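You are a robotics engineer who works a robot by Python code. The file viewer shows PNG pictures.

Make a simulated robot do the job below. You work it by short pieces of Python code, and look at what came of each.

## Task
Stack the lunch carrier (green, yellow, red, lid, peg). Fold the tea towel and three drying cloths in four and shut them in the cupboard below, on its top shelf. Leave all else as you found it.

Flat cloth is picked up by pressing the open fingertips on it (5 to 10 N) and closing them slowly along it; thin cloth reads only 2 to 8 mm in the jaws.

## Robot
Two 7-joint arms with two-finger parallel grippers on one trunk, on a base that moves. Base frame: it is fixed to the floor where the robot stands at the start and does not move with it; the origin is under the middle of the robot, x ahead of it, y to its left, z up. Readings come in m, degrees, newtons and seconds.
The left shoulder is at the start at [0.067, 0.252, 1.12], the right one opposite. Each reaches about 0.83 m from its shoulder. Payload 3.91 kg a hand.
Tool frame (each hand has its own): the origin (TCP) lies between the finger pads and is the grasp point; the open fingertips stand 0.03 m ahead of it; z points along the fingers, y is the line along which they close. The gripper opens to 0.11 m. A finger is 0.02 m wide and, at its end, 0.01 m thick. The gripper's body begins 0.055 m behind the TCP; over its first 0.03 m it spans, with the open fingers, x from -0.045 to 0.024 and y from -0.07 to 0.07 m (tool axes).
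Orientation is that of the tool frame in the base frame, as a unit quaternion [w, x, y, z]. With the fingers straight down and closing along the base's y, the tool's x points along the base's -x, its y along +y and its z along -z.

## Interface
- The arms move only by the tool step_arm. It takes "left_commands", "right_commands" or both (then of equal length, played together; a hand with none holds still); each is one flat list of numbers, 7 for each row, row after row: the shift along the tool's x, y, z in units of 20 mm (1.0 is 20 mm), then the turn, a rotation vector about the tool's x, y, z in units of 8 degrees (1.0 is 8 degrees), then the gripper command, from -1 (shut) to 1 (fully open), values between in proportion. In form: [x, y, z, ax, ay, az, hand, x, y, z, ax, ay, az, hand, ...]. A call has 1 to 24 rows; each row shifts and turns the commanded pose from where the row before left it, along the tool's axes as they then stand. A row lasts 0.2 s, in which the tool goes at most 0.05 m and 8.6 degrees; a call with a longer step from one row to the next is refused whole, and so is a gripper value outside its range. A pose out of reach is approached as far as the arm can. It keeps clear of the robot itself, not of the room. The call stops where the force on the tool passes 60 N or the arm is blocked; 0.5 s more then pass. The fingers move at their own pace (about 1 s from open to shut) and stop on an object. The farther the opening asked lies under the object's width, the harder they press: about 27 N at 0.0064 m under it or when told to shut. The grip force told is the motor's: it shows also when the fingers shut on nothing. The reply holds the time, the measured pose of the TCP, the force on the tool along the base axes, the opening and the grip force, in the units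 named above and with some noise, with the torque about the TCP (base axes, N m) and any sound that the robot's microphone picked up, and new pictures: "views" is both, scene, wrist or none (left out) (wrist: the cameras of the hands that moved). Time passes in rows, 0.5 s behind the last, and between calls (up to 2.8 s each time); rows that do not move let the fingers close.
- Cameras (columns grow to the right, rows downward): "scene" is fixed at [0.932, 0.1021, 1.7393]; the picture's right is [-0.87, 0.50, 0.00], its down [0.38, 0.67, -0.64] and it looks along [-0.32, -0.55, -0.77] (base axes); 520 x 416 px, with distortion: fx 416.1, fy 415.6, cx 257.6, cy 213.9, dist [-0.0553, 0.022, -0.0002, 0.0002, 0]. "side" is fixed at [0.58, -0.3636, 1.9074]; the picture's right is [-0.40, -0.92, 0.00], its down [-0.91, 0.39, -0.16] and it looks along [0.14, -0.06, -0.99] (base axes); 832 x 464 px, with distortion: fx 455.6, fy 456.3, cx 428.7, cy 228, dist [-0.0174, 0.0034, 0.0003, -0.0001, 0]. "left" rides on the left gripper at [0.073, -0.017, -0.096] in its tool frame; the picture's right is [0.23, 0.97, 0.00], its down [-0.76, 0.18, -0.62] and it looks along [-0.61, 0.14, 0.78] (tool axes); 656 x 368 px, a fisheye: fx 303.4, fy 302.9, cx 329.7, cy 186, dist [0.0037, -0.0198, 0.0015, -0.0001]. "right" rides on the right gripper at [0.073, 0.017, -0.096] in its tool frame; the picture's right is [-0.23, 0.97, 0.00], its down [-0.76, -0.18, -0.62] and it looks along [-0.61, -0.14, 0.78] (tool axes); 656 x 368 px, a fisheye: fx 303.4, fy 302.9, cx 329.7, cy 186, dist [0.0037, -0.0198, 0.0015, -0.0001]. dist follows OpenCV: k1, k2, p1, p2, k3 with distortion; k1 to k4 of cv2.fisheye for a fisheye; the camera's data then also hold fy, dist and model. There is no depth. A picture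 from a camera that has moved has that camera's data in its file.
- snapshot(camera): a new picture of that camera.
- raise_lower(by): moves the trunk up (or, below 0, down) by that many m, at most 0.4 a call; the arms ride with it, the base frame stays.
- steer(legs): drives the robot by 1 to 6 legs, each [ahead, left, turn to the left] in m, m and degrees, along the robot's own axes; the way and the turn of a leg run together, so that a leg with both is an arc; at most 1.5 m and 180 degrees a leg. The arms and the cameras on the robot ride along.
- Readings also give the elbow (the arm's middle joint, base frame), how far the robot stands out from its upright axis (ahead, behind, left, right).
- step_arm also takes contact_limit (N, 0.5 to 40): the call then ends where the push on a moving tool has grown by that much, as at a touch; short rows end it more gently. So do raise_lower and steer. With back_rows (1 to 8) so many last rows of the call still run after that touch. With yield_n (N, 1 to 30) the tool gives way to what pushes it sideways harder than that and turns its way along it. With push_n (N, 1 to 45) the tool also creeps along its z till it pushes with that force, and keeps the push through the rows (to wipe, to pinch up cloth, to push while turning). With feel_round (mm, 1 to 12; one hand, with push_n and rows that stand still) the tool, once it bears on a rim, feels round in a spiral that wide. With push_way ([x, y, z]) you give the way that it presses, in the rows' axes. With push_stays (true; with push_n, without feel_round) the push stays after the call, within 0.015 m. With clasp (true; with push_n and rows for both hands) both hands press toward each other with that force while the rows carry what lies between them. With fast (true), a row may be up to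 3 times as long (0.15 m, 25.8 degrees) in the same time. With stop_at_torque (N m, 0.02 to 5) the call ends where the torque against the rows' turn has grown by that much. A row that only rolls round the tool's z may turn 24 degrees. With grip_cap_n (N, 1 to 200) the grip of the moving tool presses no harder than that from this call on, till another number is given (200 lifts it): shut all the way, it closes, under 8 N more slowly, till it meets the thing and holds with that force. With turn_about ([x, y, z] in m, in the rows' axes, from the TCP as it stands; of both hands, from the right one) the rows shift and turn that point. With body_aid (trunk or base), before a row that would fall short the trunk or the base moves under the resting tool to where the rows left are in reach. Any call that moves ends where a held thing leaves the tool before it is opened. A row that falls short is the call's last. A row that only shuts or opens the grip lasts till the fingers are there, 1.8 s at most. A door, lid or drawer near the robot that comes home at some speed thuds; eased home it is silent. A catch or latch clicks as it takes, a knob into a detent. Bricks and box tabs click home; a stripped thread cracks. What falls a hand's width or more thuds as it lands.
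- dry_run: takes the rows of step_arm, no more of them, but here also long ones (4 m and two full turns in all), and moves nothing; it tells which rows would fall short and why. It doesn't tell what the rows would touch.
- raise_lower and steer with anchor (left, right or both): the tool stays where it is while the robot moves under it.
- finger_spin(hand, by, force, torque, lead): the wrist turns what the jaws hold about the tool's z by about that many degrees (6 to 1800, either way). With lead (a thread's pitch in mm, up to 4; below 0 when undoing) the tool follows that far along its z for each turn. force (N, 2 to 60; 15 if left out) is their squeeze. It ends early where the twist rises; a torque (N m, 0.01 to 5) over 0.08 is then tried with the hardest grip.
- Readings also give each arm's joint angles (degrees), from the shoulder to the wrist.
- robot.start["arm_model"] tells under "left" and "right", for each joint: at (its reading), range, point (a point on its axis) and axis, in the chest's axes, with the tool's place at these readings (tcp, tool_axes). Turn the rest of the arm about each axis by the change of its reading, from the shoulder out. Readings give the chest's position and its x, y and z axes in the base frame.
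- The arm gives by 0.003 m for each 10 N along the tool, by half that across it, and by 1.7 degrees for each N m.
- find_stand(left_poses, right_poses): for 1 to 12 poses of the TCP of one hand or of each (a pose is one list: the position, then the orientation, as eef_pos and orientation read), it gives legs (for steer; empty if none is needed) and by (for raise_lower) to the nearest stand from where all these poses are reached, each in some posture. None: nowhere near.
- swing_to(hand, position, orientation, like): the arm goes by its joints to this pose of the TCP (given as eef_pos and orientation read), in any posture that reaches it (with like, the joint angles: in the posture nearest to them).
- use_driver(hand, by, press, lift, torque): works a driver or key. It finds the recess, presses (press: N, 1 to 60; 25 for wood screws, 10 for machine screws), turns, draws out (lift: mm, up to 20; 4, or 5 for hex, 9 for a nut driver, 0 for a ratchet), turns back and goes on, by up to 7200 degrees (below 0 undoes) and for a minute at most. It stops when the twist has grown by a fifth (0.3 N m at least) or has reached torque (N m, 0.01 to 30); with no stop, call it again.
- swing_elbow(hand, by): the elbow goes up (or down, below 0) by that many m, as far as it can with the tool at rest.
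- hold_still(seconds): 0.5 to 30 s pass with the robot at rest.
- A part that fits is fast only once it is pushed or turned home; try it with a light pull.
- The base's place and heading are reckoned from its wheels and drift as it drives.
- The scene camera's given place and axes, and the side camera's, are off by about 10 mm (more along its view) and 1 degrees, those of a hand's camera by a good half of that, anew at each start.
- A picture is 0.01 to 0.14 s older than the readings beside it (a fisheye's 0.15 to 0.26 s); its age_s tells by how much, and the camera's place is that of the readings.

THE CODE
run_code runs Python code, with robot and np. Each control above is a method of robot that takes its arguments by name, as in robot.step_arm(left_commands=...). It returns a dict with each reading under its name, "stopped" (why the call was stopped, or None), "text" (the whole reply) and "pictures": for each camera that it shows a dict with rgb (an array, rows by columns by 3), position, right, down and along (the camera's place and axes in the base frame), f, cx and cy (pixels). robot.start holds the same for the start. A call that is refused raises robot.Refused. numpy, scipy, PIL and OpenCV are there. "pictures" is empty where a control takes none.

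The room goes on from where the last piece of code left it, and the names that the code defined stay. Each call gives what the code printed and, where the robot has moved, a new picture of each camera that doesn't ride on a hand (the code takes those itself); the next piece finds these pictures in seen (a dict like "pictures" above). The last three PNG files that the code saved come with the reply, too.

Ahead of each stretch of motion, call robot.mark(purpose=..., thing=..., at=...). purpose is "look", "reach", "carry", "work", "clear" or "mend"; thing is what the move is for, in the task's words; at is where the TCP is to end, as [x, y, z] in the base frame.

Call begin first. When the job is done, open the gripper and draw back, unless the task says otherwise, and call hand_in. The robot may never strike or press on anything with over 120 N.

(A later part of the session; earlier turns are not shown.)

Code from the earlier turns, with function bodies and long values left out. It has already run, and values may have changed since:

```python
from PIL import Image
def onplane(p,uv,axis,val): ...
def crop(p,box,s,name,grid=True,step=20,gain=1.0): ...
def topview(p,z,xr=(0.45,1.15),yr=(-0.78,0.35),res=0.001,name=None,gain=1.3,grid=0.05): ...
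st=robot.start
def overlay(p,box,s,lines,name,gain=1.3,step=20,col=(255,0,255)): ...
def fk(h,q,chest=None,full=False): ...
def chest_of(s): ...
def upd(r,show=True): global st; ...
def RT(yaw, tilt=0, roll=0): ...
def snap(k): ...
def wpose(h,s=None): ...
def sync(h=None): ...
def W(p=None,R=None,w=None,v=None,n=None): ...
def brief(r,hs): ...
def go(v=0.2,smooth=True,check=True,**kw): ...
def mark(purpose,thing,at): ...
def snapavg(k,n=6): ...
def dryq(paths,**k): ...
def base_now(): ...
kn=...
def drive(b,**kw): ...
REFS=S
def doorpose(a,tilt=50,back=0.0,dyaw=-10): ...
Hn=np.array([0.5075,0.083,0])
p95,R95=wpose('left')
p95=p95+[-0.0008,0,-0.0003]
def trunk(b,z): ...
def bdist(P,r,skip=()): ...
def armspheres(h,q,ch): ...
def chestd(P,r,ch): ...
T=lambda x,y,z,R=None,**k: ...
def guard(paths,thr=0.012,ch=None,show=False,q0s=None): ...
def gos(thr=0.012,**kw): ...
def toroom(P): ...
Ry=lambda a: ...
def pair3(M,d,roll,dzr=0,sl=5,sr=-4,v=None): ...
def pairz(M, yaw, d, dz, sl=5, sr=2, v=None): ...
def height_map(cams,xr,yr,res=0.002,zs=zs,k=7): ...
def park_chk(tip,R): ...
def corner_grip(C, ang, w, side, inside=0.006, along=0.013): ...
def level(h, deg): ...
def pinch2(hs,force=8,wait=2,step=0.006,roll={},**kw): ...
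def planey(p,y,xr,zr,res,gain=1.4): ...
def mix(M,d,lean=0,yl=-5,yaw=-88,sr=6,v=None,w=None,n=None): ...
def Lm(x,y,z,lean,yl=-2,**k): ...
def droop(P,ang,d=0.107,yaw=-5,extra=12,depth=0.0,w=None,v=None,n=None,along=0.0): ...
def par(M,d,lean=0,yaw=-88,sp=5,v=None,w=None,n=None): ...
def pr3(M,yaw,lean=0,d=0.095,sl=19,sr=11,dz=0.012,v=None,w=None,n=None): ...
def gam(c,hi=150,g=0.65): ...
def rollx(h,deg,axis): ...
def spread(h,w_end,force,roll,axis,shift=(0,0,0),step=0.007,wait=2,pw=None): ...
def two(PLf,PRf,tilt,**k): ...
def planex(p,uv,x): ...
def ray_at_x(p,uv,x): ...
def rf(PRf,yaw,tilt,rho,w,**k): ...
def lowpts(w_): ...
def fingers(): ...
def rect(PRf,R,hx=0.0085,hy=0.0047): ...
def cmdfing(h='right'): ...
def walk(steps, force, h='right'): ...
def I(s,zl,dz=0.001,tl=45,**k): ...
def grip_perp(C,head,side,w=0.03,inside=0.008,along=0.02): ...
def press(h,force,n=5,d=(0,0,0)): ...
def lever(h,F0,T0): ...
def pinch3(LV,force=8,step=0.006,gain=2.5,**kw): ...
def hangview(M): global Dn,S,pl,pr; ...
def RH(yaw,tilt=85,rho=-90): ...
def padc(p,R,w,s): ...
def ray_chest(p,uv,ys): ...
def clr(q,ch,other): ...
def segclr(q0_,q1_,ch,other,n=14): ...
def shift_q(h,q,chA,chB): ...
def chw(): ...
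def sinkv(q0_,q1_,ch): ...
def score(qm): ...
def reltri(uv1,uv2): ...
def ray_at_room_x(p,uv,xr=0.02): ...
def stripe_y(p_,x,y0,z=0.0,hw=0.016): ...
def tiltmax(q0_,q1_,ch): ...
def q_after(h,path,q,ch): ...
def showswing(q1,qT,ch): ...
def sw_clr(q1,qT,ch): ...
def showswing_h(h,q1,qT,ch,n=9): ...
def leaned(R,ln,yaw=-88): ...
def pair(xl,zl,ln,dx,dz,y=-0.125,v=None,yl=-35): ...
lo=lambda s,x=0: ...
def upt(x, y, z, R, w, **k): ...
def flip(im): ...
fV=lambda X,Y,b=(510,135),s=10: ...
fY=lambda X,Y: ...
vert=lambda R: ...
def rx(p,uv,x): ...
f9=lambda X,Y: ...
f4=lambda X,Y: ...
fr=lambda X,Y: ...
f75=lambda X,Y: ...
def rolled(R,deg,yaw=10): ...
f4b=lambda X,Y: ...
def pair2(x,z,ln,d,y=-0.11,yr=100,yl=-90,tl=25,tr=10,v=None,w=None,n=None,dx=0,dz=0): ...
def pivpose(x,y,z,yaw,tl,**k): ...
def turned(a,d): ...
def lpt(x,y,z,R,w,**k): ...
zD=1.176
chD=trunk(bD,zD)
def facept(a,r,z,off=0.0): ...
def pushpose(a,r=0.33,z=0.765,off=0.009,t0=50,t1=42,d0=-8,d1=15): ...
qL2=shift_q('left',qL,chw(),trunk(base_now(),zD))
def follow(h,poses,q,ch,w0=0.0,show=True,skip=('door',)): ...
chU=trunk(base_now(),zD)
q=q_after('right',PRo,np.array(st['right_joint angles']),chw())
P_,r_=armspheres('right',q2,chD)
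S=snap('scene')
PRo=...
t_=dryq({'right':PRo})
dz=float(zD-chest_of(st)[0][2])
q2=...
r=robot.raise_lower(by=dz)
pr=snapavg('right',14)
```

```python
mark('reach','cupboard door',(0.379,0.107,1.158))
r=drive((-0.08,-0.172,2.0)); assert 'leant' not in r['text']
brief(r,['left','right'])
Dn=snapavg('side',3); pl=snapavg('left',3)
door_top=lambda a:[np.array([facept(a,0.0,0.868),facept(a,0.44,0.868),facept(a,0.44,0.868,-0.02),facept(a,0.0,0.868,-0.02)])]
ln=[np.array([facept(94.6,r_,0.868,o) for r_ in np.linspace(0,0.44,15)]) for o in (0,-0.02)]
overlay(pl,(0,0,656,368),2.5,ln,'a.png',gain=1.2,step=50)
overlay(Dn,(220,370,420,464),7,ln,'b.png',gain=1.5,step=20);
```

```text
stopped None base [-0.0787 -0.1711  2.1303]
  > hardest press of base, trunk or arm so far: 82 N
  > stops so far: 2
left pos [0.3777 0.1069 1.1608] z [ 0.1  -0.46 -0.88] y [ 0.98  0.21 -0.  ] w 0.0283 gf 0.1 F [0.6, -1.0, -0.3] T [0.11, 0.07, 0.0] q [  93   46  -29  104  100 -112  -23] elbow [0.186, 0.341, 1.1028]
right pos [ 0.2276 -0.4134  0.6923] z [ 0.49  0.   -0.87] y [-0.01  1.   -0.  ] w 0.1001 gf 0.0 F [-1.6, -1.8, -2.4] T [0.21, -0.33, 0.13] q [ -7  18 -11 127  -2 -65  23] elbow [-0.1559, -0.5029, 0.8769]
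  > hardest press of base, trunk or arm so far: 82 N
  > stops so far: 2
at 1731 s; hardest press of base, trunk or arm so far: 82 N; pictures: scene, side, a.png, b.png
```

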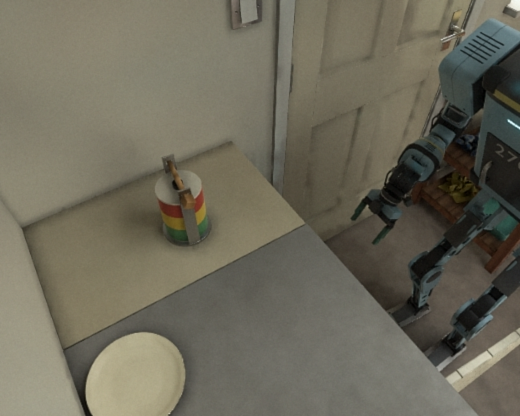

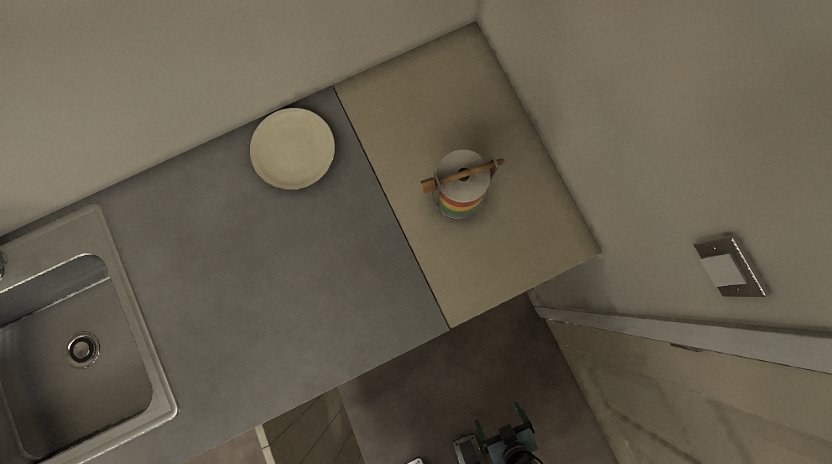

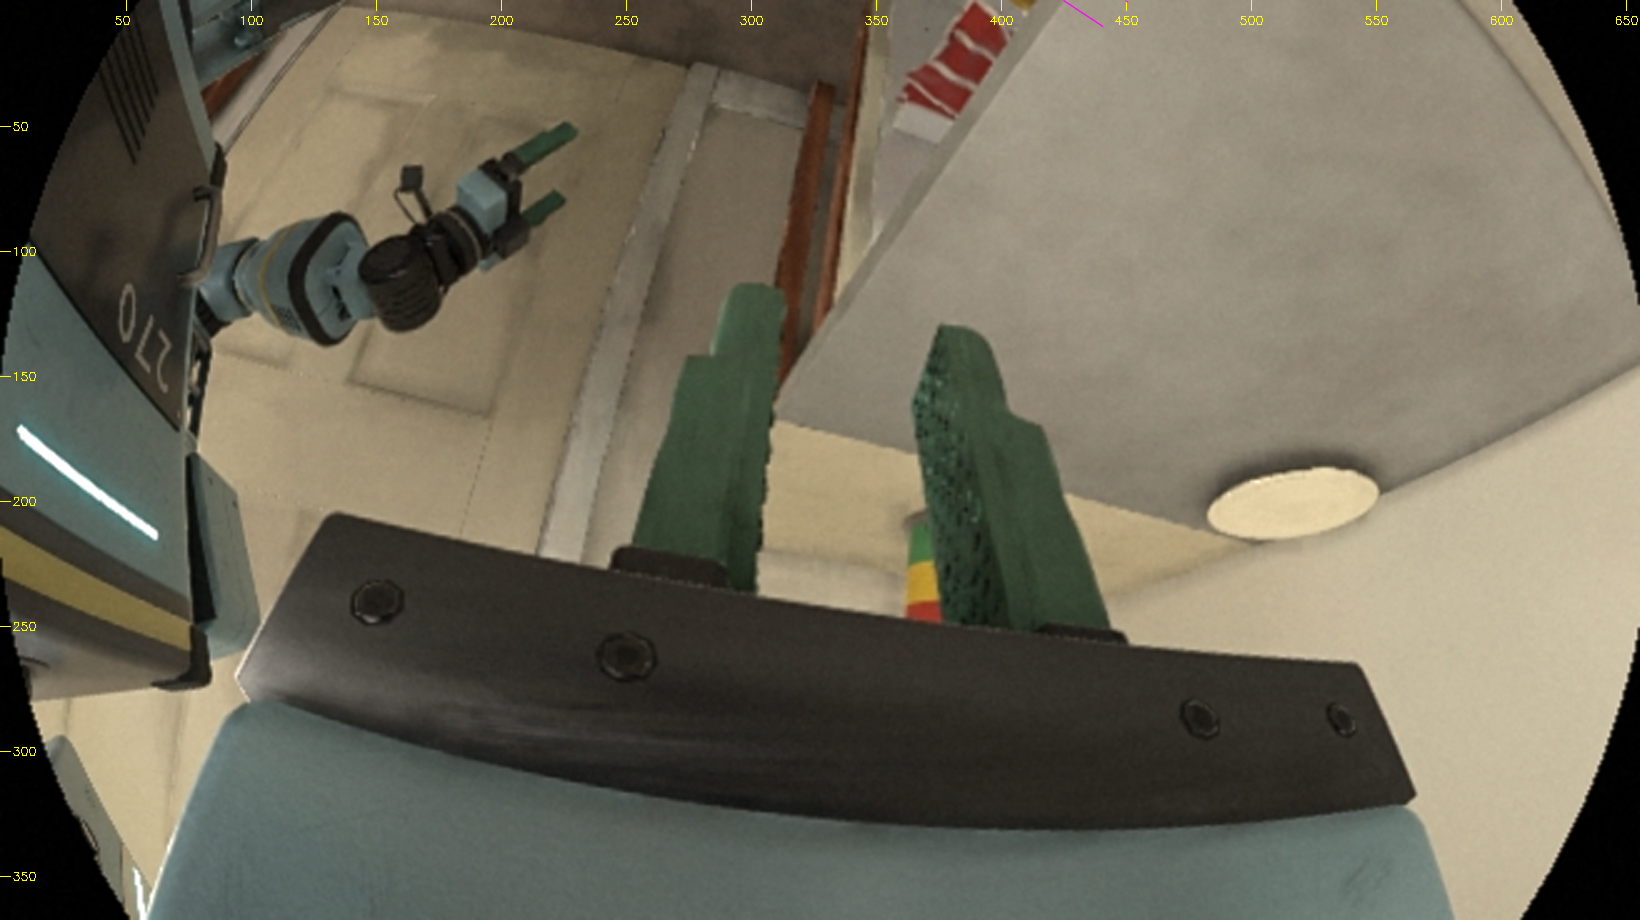

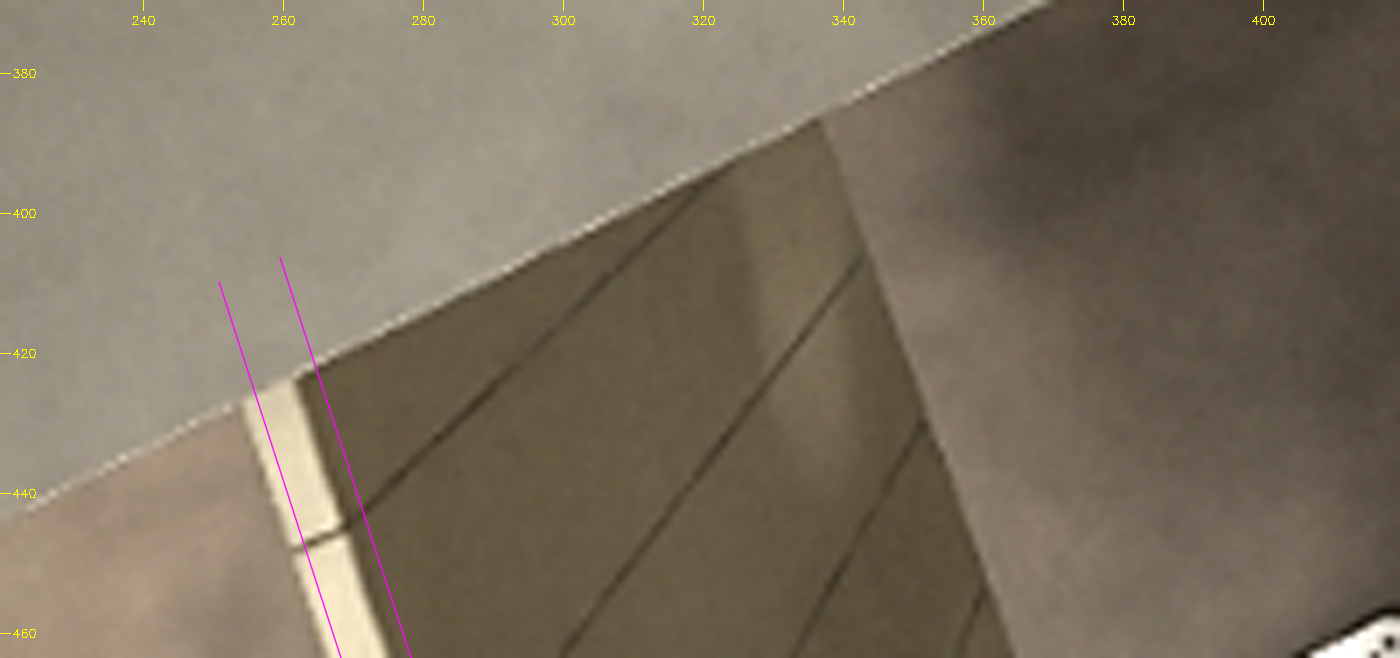

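```python
S=snapavg('scene',3)
Image.fromarray(np.hstack([crop(x,(370,220,520,416),5,None,gain=1.7) for x in (REFS,S)])).save('a.png')
KW=dict(r=0.30,z=0.755,t0=50,t1=39,d0=-6,d1=9)
pp_=lambda a,off=0.014,**k:W(*pushpose(a,off=off,**KW),**k)
p1,R1=pushpose(95,off=0.045,**KW)
PA=[W(np.array([0.29,0.185,1.0]),RT(-80,33)),W(p1+[0,0.025,0.10],R1),W(p1+[0,0,0.01],R1,v=0.15)]
PB=[pp_(a,v=0.13) for a in (94,88,80,72,64,56,48,40,32,24,17)]+[pp_(11,v=0.08)]
PC=[pp_(a) for a in (6,3,0,-1.5)]
print(guard({'left':PA},None,ch=chw(),show=True))
print(dryq({'left':PA})); print(dryq({'left':PA+PB})); print(dryq({'left':PA+PB+PC}))
follow('left',[(i,(w['p'],w['R'])) for i,w in enumerate(PA+PB+PC)],np.array(st['left_joint angles']),chw());
```

```text
left 0 [0.29  0.185 1.   ] min 0.182 counter13 [ 33  76  -1 121 107 -82 -49] elbow [-0.    0.41  1.09] err 0.000
   left 1 [0.208 0.186 0.878] min 0.101 door14 [ -7  58  23 125  97 -80 -68] elbow [-0.11  0.37  1.01] err 0.000
   left 2 [0.208 0.161 0.788] min 0.052 door14 [ -2  54   5 119  87 -72 -73] elbow [-0.1   0.35  0.98] err 0.000
(np.float64(0.05203635072156285), 'left2door14')
every row is in reach
every row is in reach
every row is in reach
   0 [0.29  0.185 1.   ] [ 33  75  -1 121 107 -83 -49] elbow [-0.    0.41  1.09] err 0.000 step 8 0.182 counter13 chest 0.178
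   1 [0.208 0.186 0.878] [ -7  58  23 125  97 -81 -68] elbow [-0.11  0.37  1.01] err 0.000 step 9 0.191 counter13 chest 0.160
   2 [0.208 0.161 0.788] [ -2  52   6 119  86 -73 -73] elbow [-0.1   0.35  0.97] err 0.000 step 3 0.189 counter13 chest 0.150
   3 [0.206 0.125 0.778] [  0  50   0 121  80 -71 -68] elbow [-0.1   0.34  0.96] err 0.000 step 3 0.194 counter13 chest 0.144
   4 [0.203 0.094 0.778] [  0  46  -2 126  74 -68 -60] elbow [-0.11  0.32  0.94] err 0.000 step 4 0.202 counter13 chest 0.137
   5 [0.205 0.052 0.778] [  0  41  -7 130  63 -67 -49] elbow [-0.12  0.29  0.92] err 0.000 step 6 0.208 counter13 chest 0.124
   6 [0.213 0.011 0.777] [  2  33 -12 132  51 -67 -39] elbow [-0.12  0.26  0.89] err 0.000 step 6 0.210 counter13 chest 0.106
   7 [ 0.226 -0.029  0.777] [  4  25 -17 133  38 -68 -32] elbow [-0.12  0.21  0.87] err 0.000 step 6 0.206 counter13 chest 0.083
   8 [ 0.244 -0.067  0.777] [  6  16 -21 131  26 -68 -26] elbow [-0.11  0.16  0.85] err 0.000 step 6 0.197 counter13 chest 0.052
   9 [ 0.268 -0.101  0.776] [  8   7 -25 127  15 -68 -21] elbow [-0.1   0.11  0.84] err 0.000 step 6 0.183 counter13 chest 0.027
   10 [ 0.296 -0.132  0.776] [ 10  -1 -27 122   5 -66 -17] elbow [-0.09  0.06  0.84] err 0.000 step 5 0.164 counter13 chest -0.015
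   11 [ 0.328 -0.159  0.776] [ 12  -9 -27 115  -5 -63 -12] elbow [-0.07  0.02  0.84] err 0.000 step 5 0.142 counter13 chest -0.058
   12 [ 0.363 -0.181  0.775] [ 16 -16 -27 107 -14 -59  -7] elbow [-0.05 -0.02  0.85] err 0.000 step 5 0.116 counter13 chest -0.055
   13 [ 0.396 -0.197  0.775] [ 20 -22 -24  99 -22 -55  -1] elbow [-0.03 -0.05  0.86] err 0.000 step 4 0.092 counter13 chest -0.050
   14 [ 0.426 -0.206  0.775] [ 26 -22 -26  92 -27 -54  11] elbow [ 0.01 -0.05  0.86] err 0.000 step 6 0.069 counter13 chest -0.051
   15 [ 0.451 -0.212  0.775] [ 31 -22 -27  85 -32 -54  20] elbow [ 0.03 -0.05  0.87] err 0.000 step 5 0.050 counter13 chest -0.052
   16 [ 0.467 -0.214  0.774] [ 34 -23 -26  80 -34 -54  25] elbow [ 0.05 -0.06  0.87] err 0.000 step 3 0.039 counter13 chest -0.049
   17 [ 0.482 -0.216  0.774] [ 38 -23 -27  76 -37 -54  30] elbow [ 0.07 -0.05  0.88] err 0.000 step 3 0.029 counter13 chest -0.042
   18 [ 0.49  -0.216  0.774] [ 40 -23 -27  73 -38 -54  34] elbow [ 0.08 -0.05  0.88] err 0.000 step 2 0.023 counter13 chest -0.038
at 1731 s; hardest press of base, trunk or arm so far: 82 N; pictures: scene, side, a.png
```

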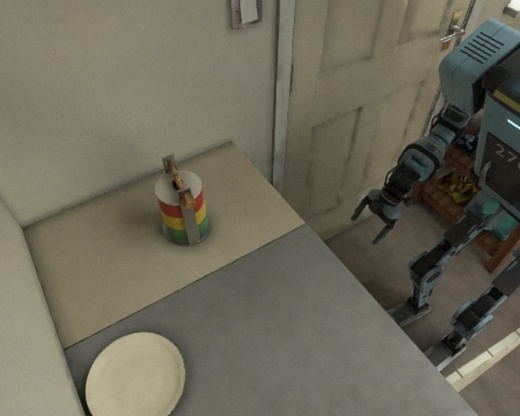

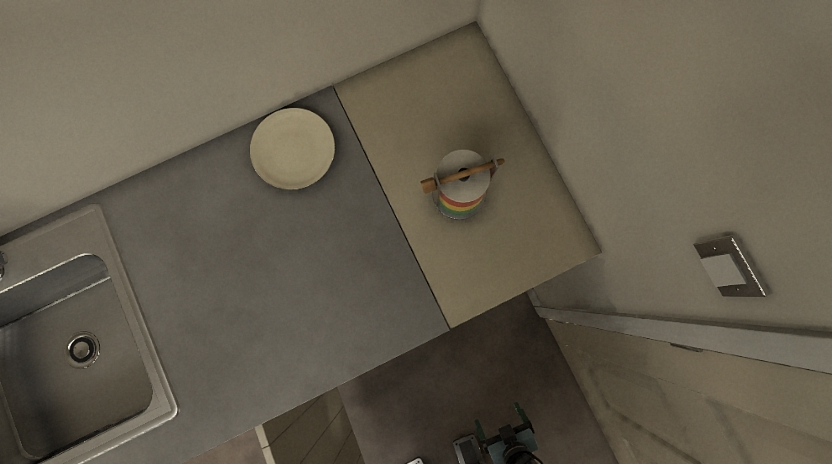

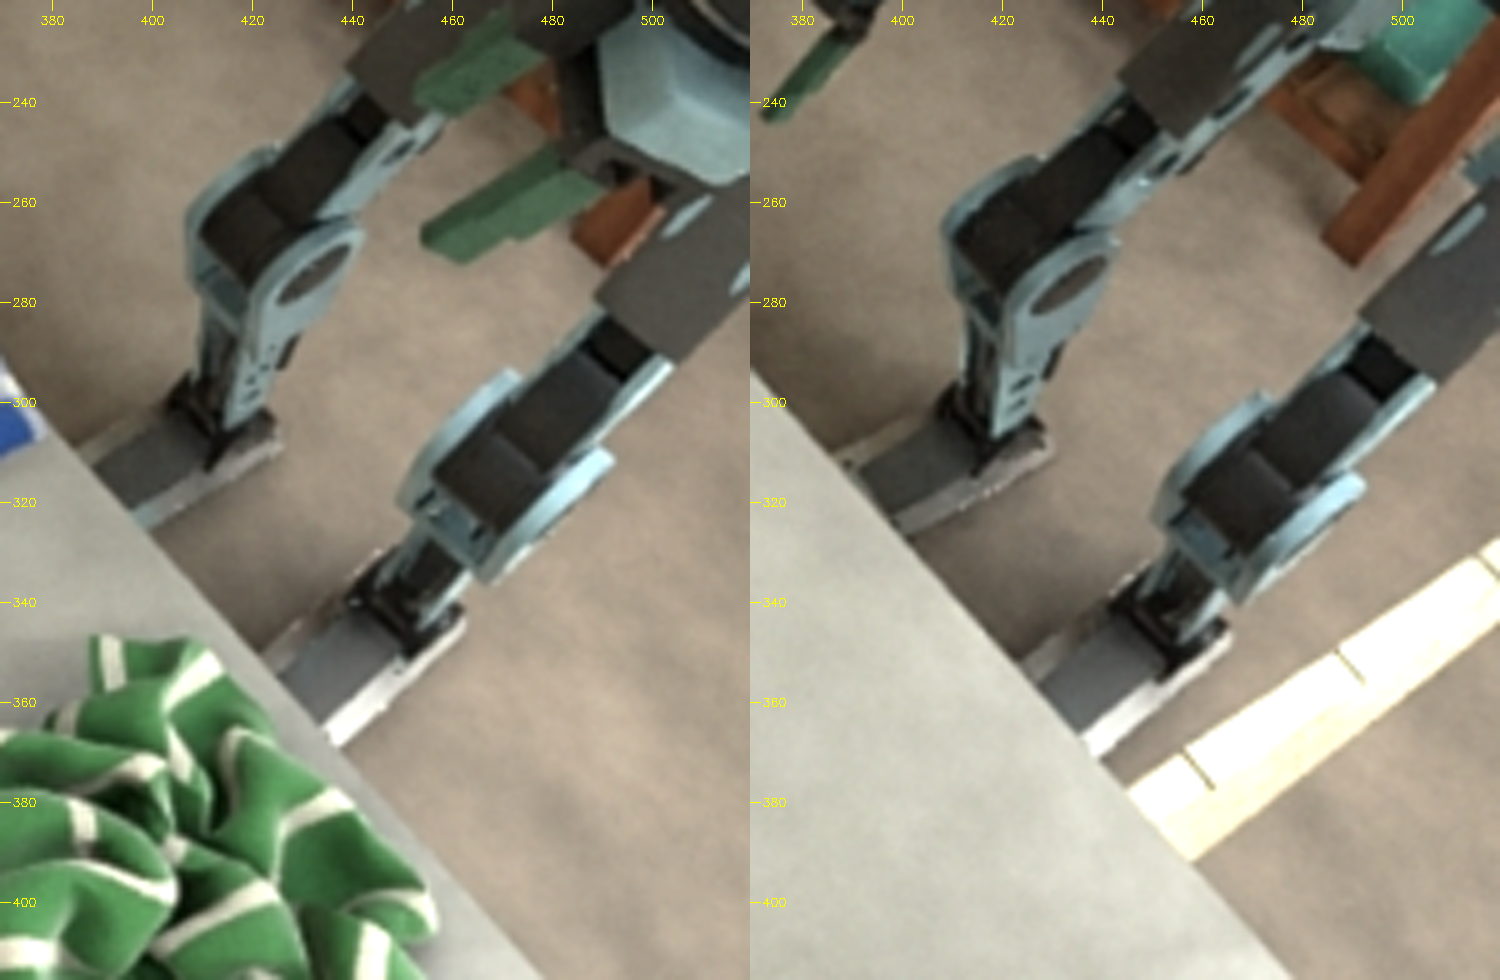

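```python
mark('reach','cupboard door',PA[-1]['p'])
r=gos(left=PA,v=0.25)
pl=snapavg('left',3)
ln=[np.array([facept(94.6,r_,z_,0.0) for r_ in np.linspace(0,0.44,15)]) for z_ in (0.868,)]+[np.array([facept(94.6,0.44,z_,0.0) for z_ in np.linspace(0.3,0.868,15)])]
kn=doorpose(94.6)[0]+0.017*doorpose(94.6)[1][:,2]
ln.append(kn+0.018*np.stack([np.cos(np.linspace(0,6.29,20)),np.zeros(20),np.sin(np.linspace(0,6.29,20))],1))
overlay(pl,(0,0,656,368),2.5,ln,'a.png',gain=1.0,step=50);
print(dryq({'left':PB+PC}))
```

```text
clearance 0.052 left2door14
left pos [0.2075 0.1608 0.7876] z [ 0.07 -0.63 -0.77] y [0.99 0.11 0.  ] w 0.0283 gf 0.2 F [0.4, -1.4, -0.4] T [0.13, 0.03, 0.02] q [ 33  85 -51 119 110 -37 -80] elbow [-0.0231, 0.4321, 1.113]
  > left joints allow a turn about the tool's z of: [90.0, -250.0]
  > hardest press of base, trunk or arm so far: 82 N
  > stops so far: 2
Traceback (most recent call last):
  File "code630", line 5, in <module>
    kn=doorpose(94.6)[0]+0.017*doorpose(94.6)[1][:,2]
       ~~~~~~~~^^^^^^
  File "code97", line 3, in doorpose
    Q=Ryaw(-a); R=RT(2.2-a+dyaw,tilt); p=Hn+Q@(K0-Hn)
                                               ~~^~~
TypeError: unsupported operand type(s) for -: 'dict' and 'float'
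at 1734 s; hardest press of base, trunk or arm so far: 82 N; pictures: scene, side
```

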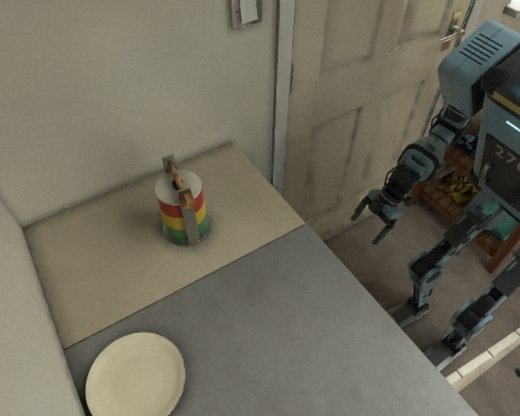

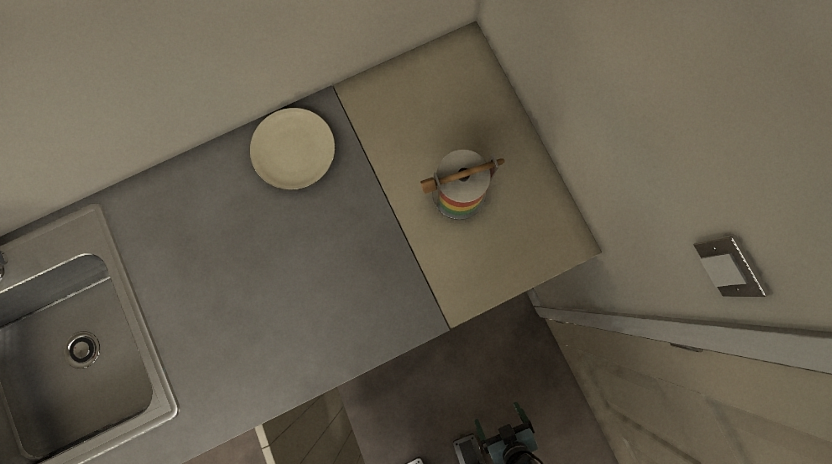

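```python
kn=p95+0.017*R95[:,2]
ln.append(kn+0.018*np.stack([np.cos(np.linspace(0,6.29,20)),np.zeros(20),np.sin(np.linspace(0,6.29,20))],1))
overlay(pl,(0,0,656,368),2.5,ln,'a.png',gain=1.0,step=50);
print(dryq({'left':PB+PC}), Hn)
```

```text
every row is in reach [0.5075 0.083  0.    ]
at 1734 s; hardest press of base, trunk or arm so far: 82 N; pictures: scene, side, a.png
```

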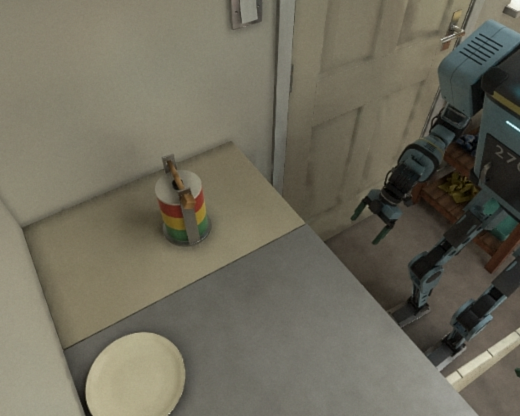

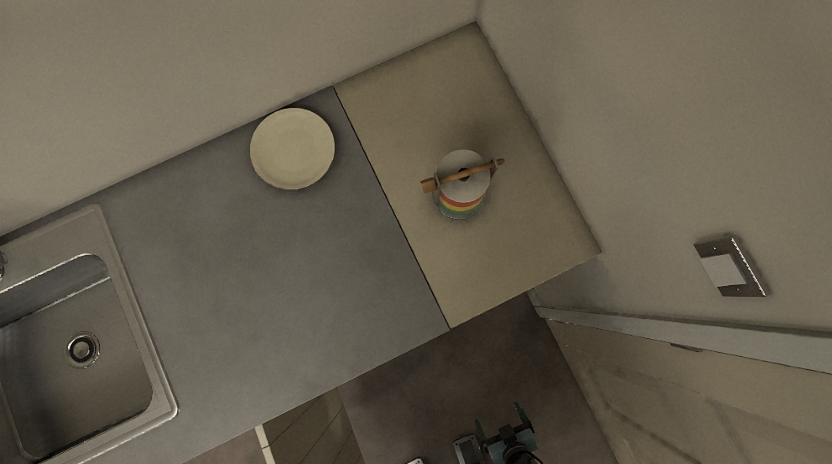

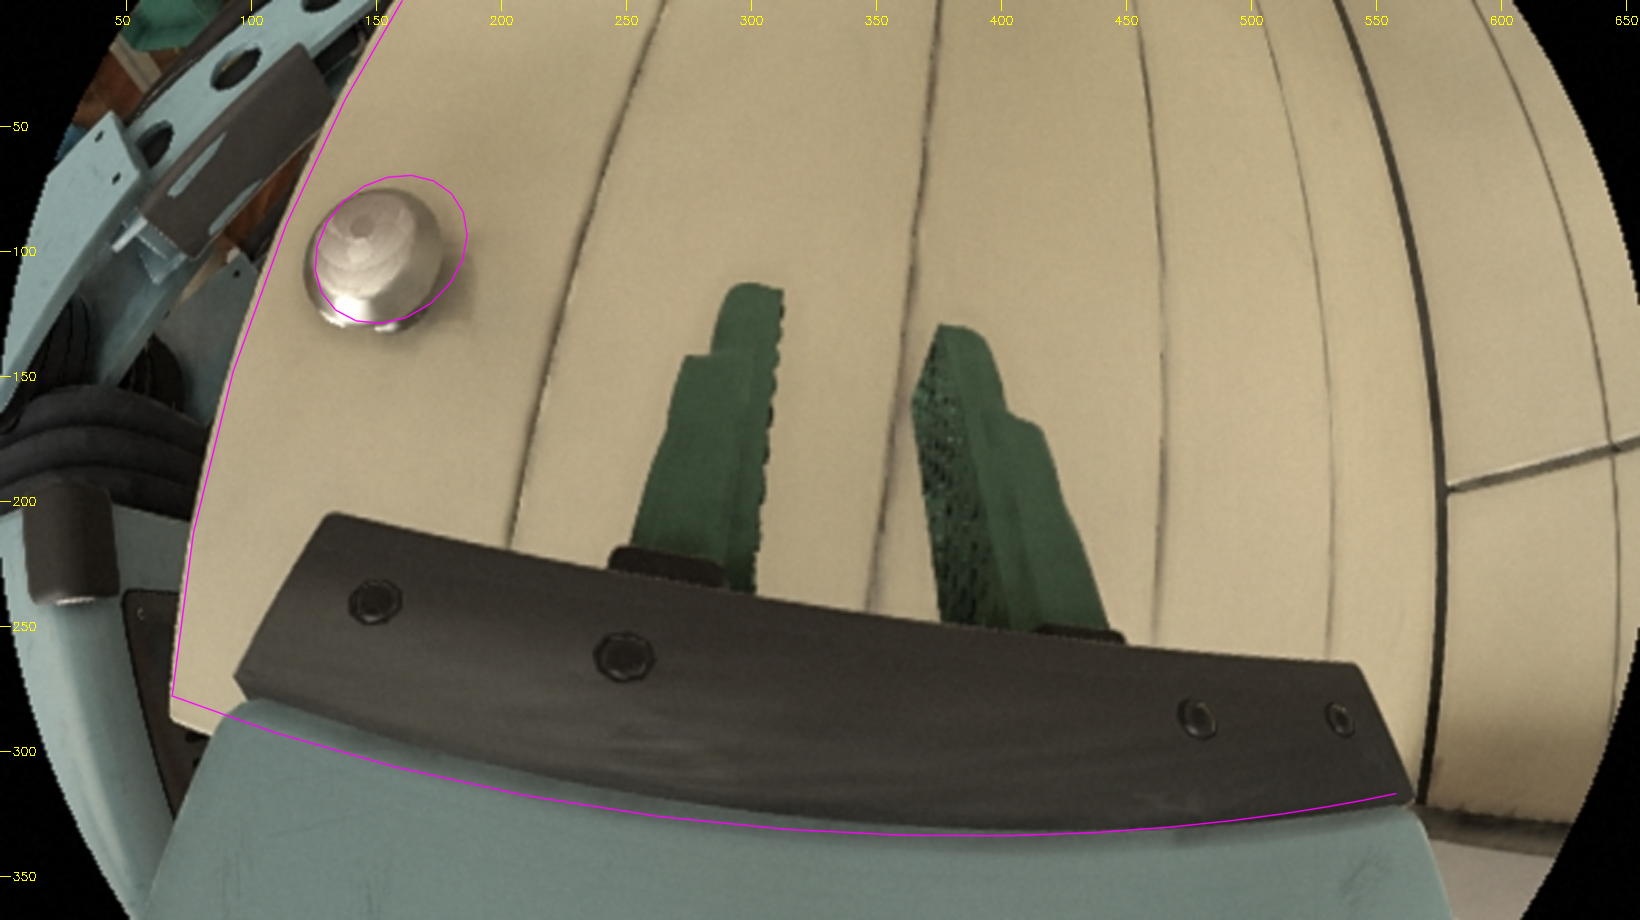

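```python
mark('work','cupboard door',PC[-2]['p'])
F0=np.array(st['left_ft_force'])
r=go(left=[pp_(94,v=0.08)]+PB[1:],v=0.13)
print(r['stopped']); assert 'leant' not in r['text']
print([x for x in r['text'].split('\n') if not any(x.startswith(k) for k in ('left_','right_','chest','robot x','stands','trunk'))])
pl=snap('left'); pr=snap('right')
Image.fromarray(np.vstack([flip(crop(pl,(0,0,656,300),2,None,step=1000,gain=1.1)),flip(crop(pr,(0,0,656,300),2,None,step=1000,gain=1.3))])).save('a.png')
```

```text
left pos [ 0.4263 -0.2069  0.7746] z [ 0.73 -0.17 -0.66] y [ 0.23  0.97 -0.  ] w 0.0312 gf 0.1 F [0.8, 0.4, 1.9] T [-0.01, 0.24, -0.03] q [ 37  -6 -44  91 -20 -62  33] elbow [0.0581, 0.0491, 0.8489]
  > left joints allow a turn about the tool's z of: [310.0, -10.0]
  > hardest press of base, trunk or arm so far: 82 N
  > stops so far: 2
None
['clock: 1740.3', "left joints allow a turn about the tool's z of: [310.0, -10.0]", 'hardest press of base, trunk or arm so far: 82 N', 'stops so far: 2']
at 1740 s; hardest press of base, trunk or arm so far: 82 N; pictures: scene, side, a.png
```

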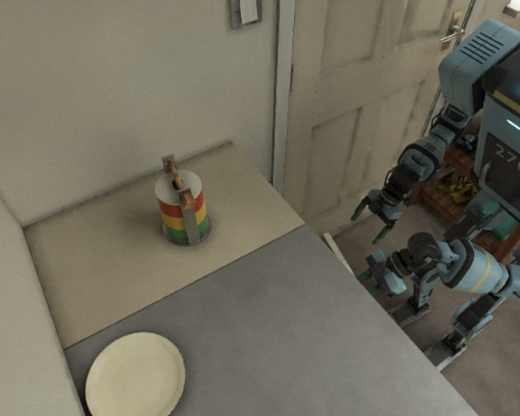

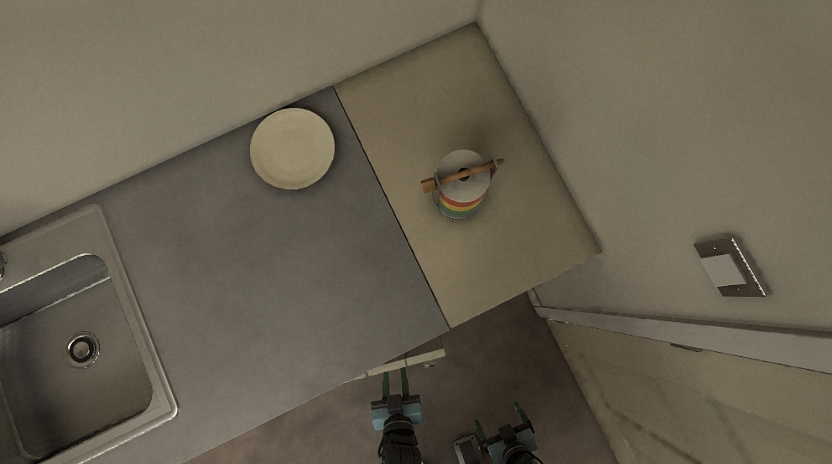

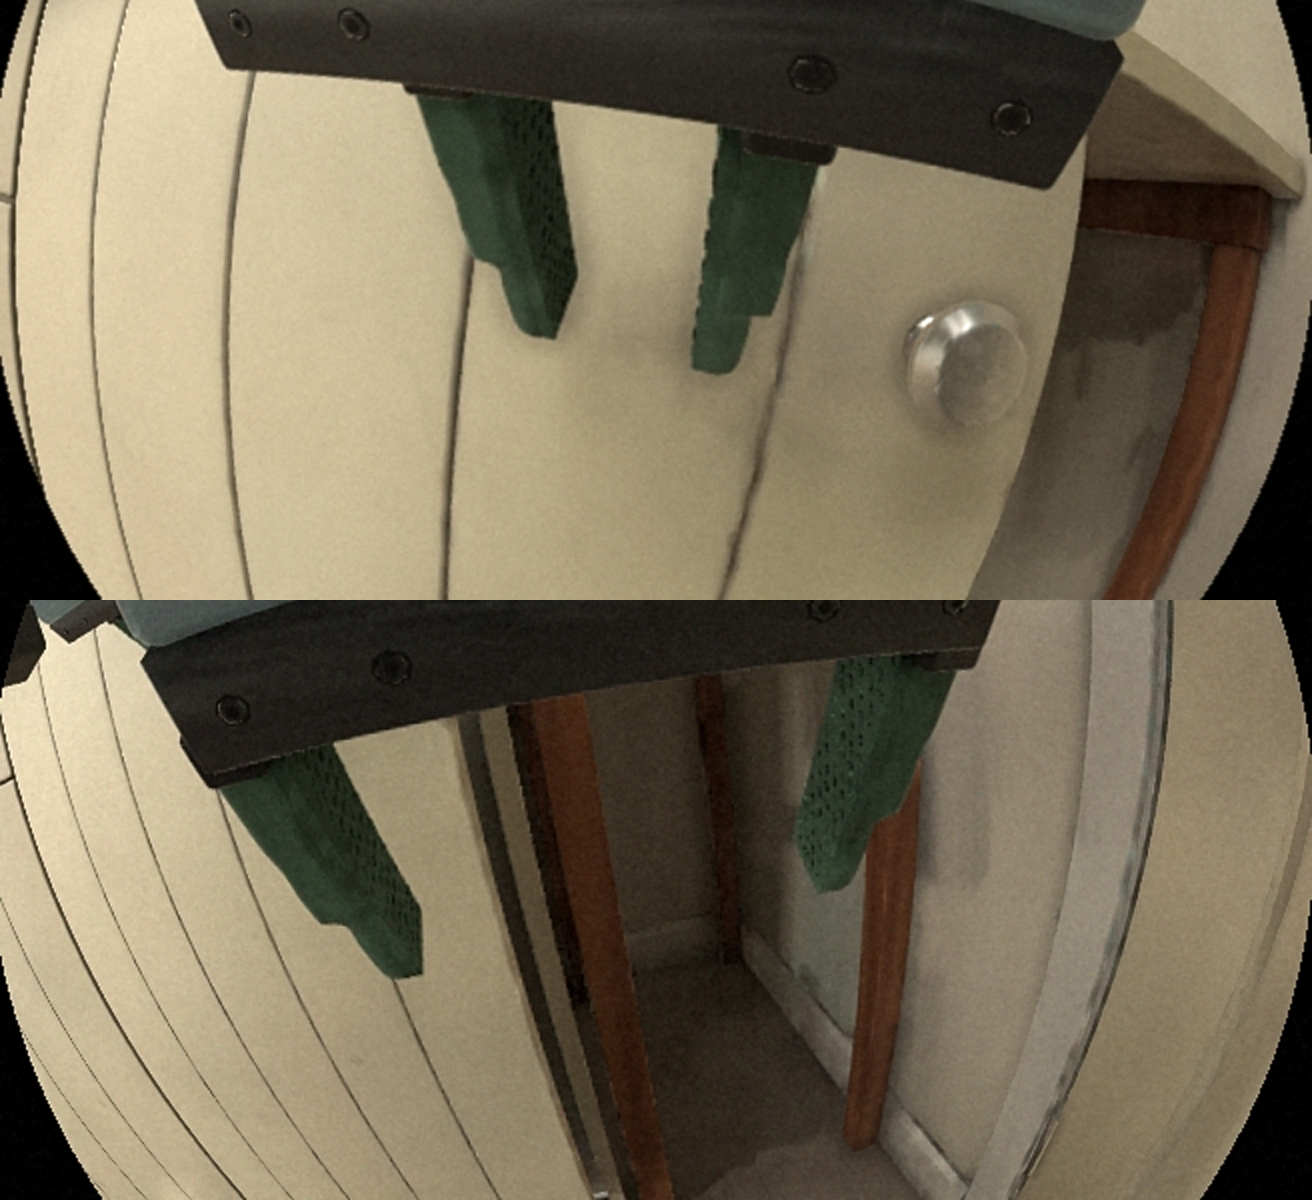

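```python
PC=[pp_(a) for a in (7,3,0,-3)]
r=go(left=PC,v=0.05,smooth=False,contact_limit=10)
print(r['stopped']); assert 'leant' not in r['text']
print([x for x in r['text'].split('\n') if not any(x.startswith(k) for k in ('left_','right_','chest','robot x','stands','trunk'))])
p,R=wpose('left'); print('tip',p+0.03*R[:,2],'face at 0 deg',facept(0,0.30,0.755))
pl=snapavg('left',4); pr=snapavg('right',4)
Image.fromarray(np.vstack([flip(crop(pl,(0,0,656,300),2,None,step=1000,gain=1.1)),flip(crop(pr,(0,0,656,300),2,None,step=1000,gain=1.3))])).save('a.png')
```

```text
left pos [ 0.4974 -0.2169  0.7737] z [ 0.77 -0.01 -0.64] y [0.02 1.   0.  ] w 0.0312 gf 0.1 F [1.0, 1.1, 1.9] T [-0.11, 0.3, -0.09] q [ 48 -14 -42  70 -29 -61  48] elbow [0.1171, 0.008, 0.8839]
  > left joints allow a turn about the tool's z of: [300.0, 0.0]
  > heard: click
  > hardest press of base, trunk or arm so far: 82 N
  > stops so far: 2
None
['clock: 1743.7', "left joints allow a turn about the tool's z of: [300.0, 0.0]", 'heard: click', 'hardest press of base, trunk or arm so far: 82 N', 'stops so far: 2']
tip [ 0.5204 -0.2173  0.7544] face at 0 deg [ 0.519  -0.2168  0.755 ]
at 1744 s; hardest press of base, trunk or arm so far: 82 N; pictures: scene, side, a.png
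```

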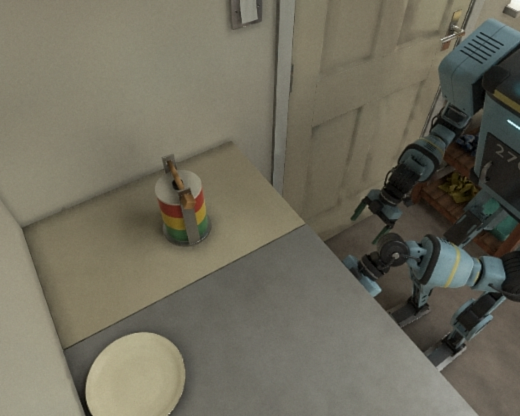

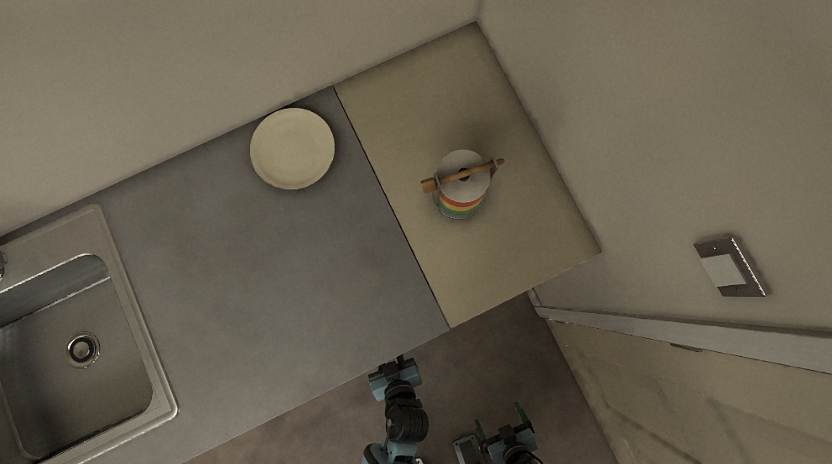

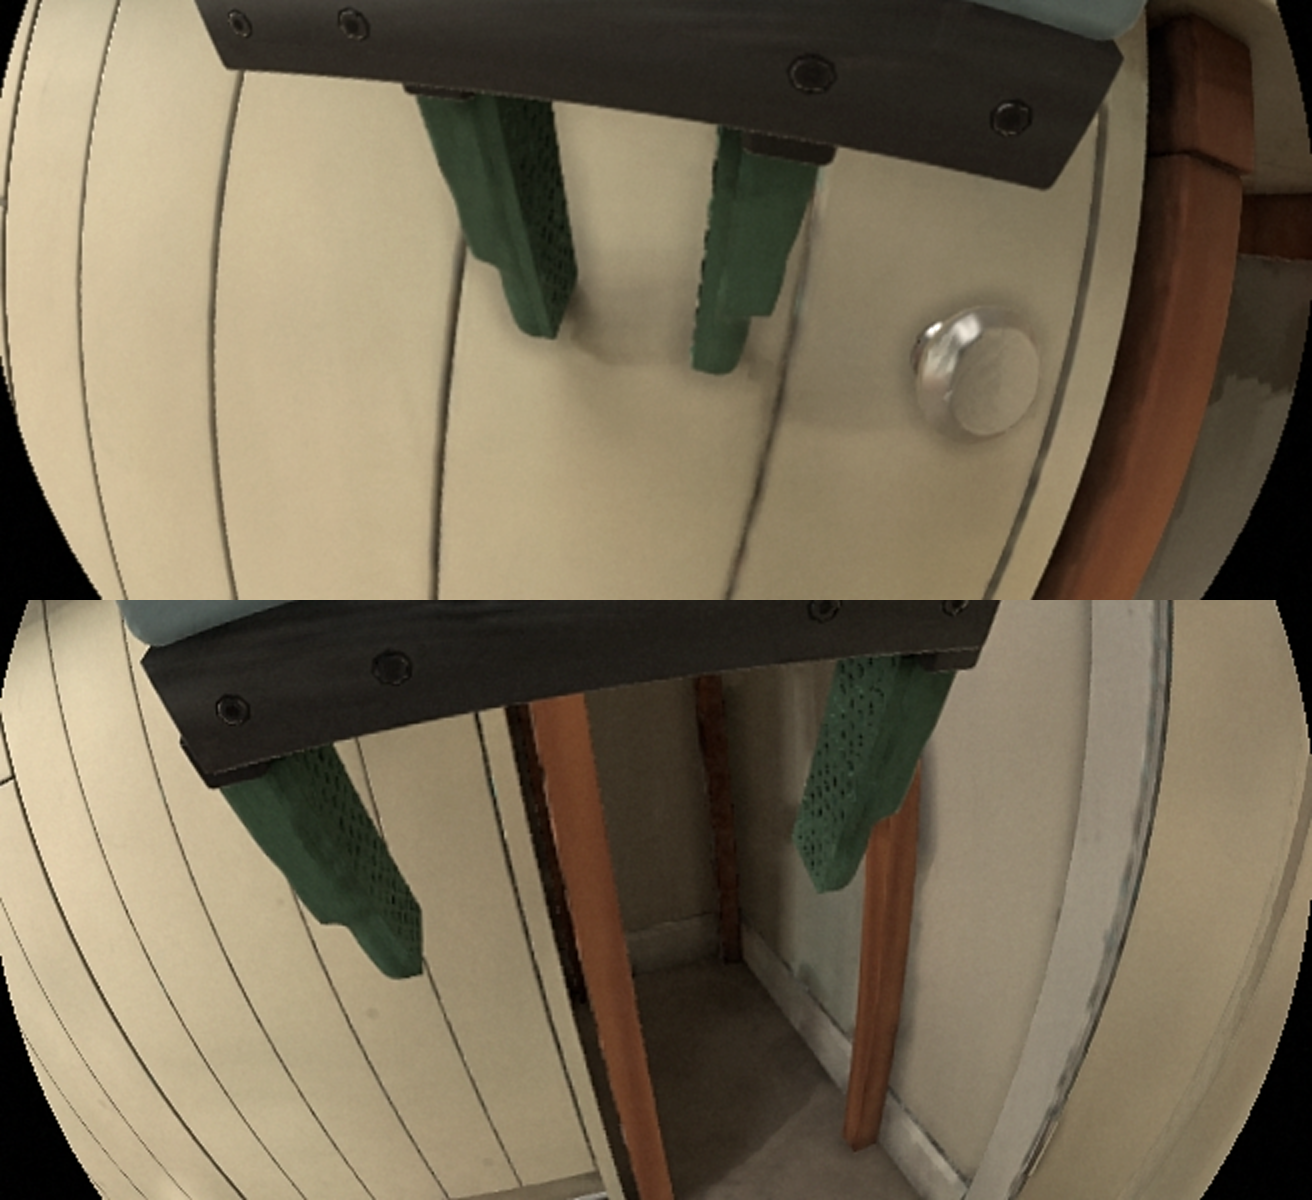

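```python
pl0=pl
p,R=wpose('left')
r=go(left=[W(p+np.array([0.012,0.0005,0]),R,v=0.012)],smooth=False,contact_limit=7)
print(r['stopped']); assert 'leant' not in r['text']
print([x for x in r['text'].split('\n') if not any(x.startswith(k) for k in ('left_','right_','chest','robot x','stands','trunk'))])
p,R=wpose('left'); print('tip',p+0.03*R[:,2])
pr2=snapavg('right',4)
Image.fromarray(np.hstack([flip(crop(x,(330,0,500,250),4,None,step=1000,gain=1.3)) for x in (pr,pr2)])).save('a.png')
```

```text
left pos [ 0.4979 -0.2172  0.7741] z [ 0.76 -0.01 -0.64] y [0.02 1.   0.  ] w 0.0312 gf 0.0 F [-0.5, 0.7, 2.0] T [-0.06, 0.26, -0.03] q [ 48 -14 -42  70 -29 -61  48] elbow [0.1182, 0.008, 0.884]
  > left joints allow a turn about the tool's z of: [300.0, 0.0]
  > hardest press of base, trunk or arm so far: 82 N
  > stops so far: 2
  > stopped in row 3 (left hand): the force on the tool changed by as much as was asked; the commanded pose now lies on the row's line, as far along as the tool got
stopped in row 3 (left hand): the force on the tool changed by as much as was asked; the commanded pose now lies on the row's line, as far along as the tool got
['clock: 1744.8', "left joints allow a turn about the tool's z of: [300.0, 0.0]", 'hardest press of base, trunk or arm so far: 82 N', 'stops so far: 2', "stopped in row 3 (left hand): the force on the tool changed by as much as was asked; the commanded pose now lies on the row's line, as far along as the tool got"]
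tip [ 0.5208 -0.2176  0.7548]
at 1745 s; hardest press of base, trunk or arm so far: 82 N; pictures: scene, side, a.png
```

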